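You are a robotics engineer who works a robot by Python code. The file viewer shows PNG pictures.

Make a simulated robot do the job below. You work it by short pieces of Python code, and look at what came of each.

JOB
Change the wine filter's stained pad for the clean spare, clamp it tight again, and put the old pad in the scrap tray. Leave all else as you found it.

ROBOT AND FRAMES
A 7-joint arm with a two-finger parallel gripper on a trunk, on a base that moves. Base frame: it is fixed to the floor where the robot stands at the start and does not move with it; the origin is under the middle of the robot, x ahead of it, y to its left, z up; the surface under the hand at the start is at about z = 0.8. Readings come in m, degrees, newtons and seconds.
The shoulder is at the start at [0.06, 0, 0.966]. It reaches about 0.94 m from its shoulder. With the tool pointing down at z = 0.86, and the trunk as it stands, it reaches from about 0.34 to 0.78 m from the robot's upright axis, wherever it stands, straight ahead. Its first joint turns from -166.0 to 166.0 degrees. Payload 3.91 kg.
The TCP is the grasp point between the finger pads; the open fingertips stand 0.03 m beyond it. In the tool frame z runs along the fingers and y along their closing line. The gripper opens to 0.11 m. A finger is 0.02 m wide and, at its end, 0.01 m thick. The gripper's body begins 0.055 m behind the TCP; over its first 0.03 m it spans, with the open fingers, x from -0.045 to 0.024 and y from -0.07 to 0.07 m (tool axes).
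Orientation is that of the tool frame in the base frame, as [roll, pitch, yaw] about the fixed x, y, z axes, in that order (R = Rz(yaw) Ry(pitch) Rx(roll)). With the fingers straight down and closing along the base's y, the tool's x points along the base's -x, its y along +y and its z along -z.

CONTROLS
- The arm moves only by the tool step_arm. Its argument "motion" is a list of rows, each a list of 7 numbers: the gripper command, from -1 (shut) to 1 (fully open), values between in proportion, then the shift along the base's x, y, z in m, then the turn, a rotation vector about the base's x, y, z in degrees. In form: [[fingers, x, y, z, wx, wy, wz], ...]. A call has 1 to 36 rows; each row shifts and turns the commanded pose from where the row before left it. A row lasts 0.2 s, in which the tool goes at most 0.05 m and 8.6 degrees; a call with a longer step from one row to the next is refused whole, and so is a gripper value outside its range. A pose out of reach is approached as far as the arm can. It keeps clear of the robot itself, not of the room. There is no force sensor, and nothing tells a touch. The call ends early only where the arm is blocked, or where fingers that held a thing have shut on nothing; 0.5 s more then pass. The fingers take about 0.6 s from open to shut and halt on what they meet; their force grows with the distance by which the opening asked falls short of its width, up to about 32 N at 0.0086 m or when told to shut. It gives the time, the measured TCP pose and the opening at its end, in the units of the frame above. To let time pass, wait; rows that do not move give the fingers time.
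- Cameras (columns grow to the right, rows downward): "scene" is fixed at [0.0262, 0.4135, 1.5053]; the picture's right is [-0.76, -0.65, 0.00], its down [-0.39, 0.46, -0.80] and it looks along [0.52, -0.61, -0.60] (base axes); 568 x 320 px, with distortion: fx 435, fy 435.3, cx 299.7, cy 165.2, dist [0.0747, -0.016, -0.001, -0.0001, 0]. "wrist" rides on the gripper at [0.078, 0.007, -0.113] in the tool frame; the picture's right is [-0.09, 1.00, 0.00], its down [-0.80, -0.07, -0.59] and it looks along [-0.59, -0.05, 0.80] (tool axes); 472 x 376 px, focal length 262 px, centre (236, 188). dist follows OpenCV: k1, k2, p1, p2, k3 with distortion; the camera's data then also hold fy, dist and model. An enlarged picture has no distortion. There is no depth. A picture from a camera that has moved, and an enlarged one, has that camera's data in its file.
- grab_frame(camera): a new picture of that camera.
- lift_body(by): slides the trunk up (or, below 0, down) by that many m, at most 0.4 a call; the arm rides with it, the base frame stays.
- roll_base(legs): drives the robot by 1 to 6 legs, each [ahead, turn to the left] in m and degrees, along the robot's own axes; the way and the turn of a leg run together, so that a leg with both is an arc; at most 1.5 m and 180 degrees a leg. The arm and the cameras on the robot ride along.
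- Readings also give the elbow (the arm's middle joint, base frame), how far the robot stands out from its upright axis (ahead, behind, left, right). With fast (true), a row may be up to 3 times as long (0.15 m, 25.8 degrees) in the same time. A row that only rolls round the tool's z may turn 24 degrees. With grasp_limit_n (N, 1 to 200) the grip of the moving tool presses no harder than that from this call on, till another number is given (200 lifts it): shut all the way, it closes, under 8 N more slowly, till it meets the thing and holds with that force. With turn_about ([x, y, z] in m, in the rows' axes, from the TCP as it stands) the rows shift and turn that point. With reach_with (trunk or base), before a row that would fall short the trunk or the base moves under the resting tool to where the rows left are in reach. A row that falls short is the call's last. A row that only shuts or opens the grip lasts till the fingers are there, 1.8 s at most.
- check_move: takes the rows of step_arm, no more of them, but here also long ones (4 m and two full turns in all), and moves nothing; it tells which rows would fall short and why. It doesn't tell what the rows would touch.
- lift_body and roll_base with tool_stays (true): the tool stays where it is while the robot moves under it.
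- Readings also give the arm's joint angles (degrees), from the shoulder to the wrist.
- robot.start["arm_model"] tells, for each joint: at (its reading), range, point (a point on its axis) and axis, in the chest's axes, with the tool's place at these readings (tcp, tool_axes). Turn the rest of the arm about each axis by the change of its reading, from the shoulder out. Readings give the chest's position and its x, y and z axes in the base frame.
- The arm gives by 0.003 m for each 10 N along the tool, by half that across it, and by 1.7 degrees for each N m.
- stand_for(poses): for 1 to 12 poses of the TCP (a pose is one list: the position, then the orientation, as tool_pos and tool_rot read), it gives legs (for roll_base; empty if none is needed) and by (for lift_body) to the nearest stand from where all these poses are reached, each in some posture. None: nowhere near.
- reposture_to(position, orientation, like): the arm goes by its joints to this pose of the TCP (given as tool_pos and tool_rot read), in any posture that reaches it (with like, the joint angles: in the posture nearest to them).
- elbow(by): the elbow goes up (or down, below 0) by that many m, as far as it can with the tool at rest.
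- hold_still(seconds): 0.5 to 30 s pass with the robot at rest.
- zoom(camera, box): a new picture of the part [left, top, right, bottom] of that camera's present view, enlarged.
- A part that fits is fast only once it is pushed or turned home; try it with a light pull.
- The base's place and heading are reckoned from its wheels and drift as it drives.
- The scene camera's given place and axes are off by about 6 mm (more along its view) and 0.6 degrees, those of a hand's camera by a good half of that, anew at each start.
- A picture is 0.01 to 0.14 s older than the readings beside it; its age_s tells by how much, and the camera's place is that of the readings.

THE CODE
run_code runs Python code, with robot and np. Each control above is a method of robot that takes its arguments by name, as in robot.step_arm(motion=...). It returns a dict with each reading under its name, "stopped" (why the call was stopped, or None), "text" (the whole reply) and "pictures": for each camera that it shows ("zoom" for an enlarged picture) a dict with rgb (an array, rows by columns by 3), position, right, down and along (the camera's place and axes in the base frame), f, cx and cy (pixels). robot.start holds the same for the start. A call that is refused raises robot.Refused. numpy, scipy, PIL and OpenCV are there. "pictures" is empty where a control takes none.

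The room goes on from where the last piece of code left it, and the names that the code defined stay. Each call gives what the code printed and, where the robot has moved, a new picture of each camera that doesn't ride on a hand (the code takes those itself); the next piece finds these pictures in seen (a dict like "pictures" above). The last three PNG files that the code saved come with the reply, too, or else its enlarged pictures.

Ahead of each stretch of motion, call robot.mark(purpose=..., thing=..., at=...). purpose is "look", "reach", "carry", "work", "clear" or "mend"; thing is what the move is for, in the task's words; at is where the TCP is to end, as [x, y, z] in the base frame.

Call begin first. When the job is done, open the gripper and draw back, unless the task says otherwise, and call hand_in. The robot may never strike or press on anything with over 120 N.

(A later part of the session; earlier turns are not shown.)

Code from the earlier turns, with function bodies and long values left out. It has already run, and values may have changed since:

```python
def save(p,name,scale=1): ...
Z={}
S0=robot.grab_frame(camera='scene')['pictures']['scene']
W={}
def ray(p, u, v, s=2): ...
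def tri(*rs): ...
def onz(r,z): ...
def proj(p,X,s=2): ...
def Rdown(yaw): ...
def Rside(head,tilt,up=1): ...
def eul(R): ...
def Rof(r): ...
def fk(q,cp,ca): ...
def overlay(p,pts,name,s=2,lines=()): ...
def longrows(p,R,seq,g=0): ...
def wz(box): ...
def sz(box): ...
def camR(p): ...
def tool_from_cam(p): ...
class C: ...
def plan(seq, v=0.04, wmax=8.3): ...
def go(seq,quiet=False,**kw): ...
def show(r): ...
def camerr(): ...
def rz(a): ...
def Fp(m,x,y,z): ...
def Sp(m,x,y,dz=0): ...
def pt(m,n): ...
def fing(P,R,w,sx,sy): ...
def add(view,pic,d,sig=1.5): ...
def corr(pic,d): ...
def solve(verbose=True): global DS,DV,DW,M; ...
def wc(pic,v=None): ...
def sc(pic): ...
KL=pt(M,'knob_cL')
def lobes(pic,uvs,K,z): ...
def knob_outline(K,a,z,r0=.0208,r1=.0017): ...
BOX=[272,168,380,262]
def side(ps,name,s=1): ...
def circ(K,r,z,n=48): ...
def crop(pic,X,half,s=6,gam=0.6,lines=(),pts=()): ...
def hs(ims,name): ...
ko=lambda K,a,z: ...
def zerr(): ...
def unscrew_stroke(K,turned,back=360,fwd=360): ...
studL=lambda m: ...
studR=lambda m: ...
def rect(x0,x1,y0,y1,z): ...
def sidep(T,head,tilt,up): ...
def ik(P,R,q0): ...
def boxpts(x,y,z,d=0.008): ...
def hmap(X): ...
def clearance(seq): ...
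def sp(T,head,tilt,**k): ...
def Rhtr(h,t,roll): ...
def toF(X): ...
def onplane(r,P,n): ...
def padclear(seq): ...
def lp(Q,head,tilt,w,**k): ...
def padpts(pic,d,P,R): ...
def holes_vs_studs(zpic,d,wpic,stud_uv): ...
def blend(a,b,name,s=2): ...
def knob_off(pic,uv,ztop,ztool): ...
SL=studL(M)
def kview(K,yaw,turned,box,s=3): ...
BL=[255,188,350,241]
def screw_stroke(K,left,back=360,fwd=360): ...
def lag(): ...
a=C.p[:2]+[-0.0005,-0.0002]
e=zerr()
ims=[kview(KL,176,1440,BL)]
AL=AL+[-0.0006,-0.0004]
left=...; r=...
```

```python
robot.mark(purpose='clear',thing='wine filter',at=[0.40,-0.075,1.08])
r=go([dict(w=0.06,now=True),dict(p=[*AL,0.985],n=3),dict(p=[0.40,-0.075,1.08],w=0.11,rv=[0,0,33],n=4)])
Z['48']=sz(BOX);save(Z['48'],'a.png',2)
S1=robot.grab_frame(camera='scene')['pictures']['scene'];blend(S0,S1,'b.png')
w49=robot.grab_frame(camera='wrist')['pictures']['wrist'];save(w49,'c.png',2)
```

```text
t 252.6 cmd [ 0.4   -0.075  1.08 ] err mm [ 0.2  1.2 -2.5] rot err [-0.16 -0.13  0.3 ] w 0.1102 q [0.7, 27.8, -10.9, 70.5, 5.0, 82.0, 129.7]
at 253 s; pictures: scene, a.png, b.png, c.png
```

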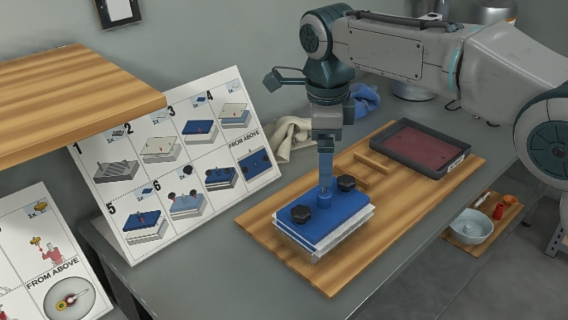

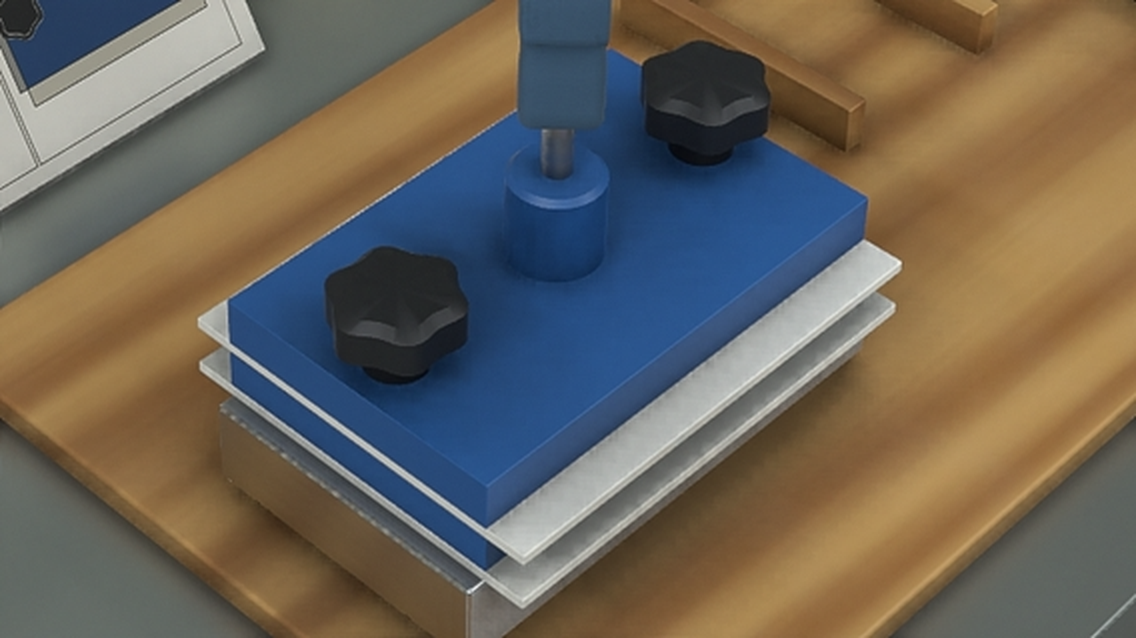

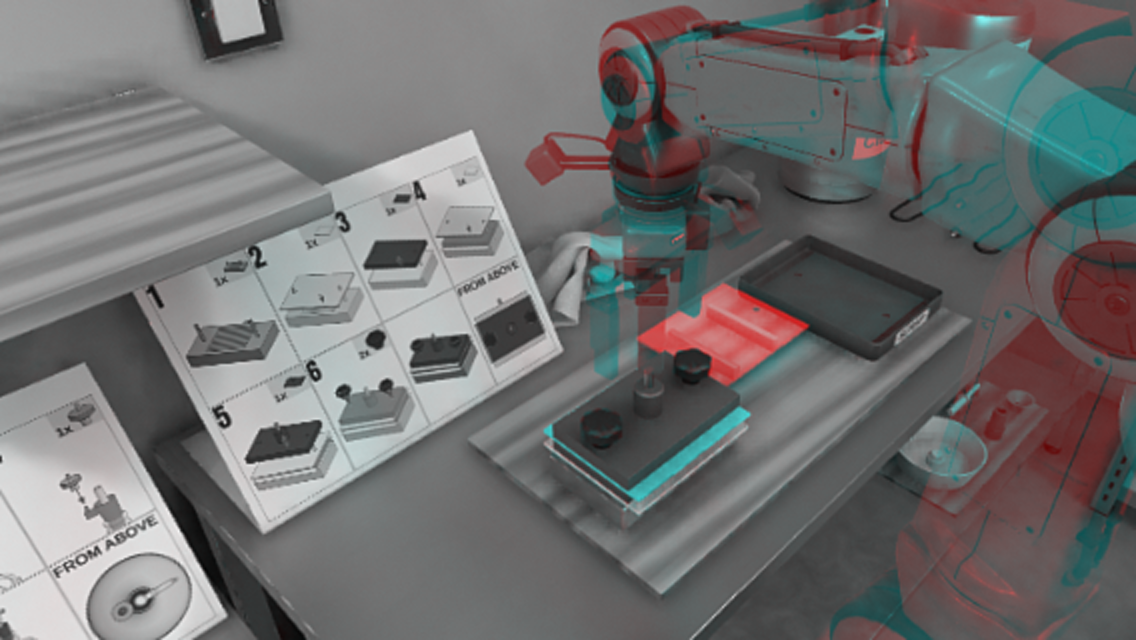

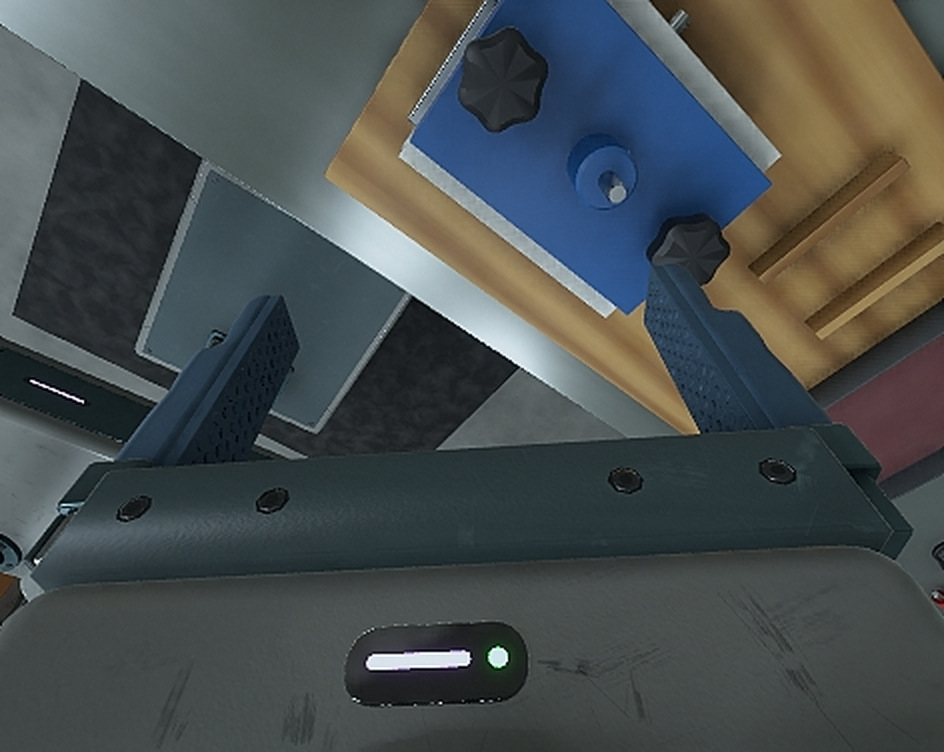

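Request:
hand_in()

```text
Handed in.
```

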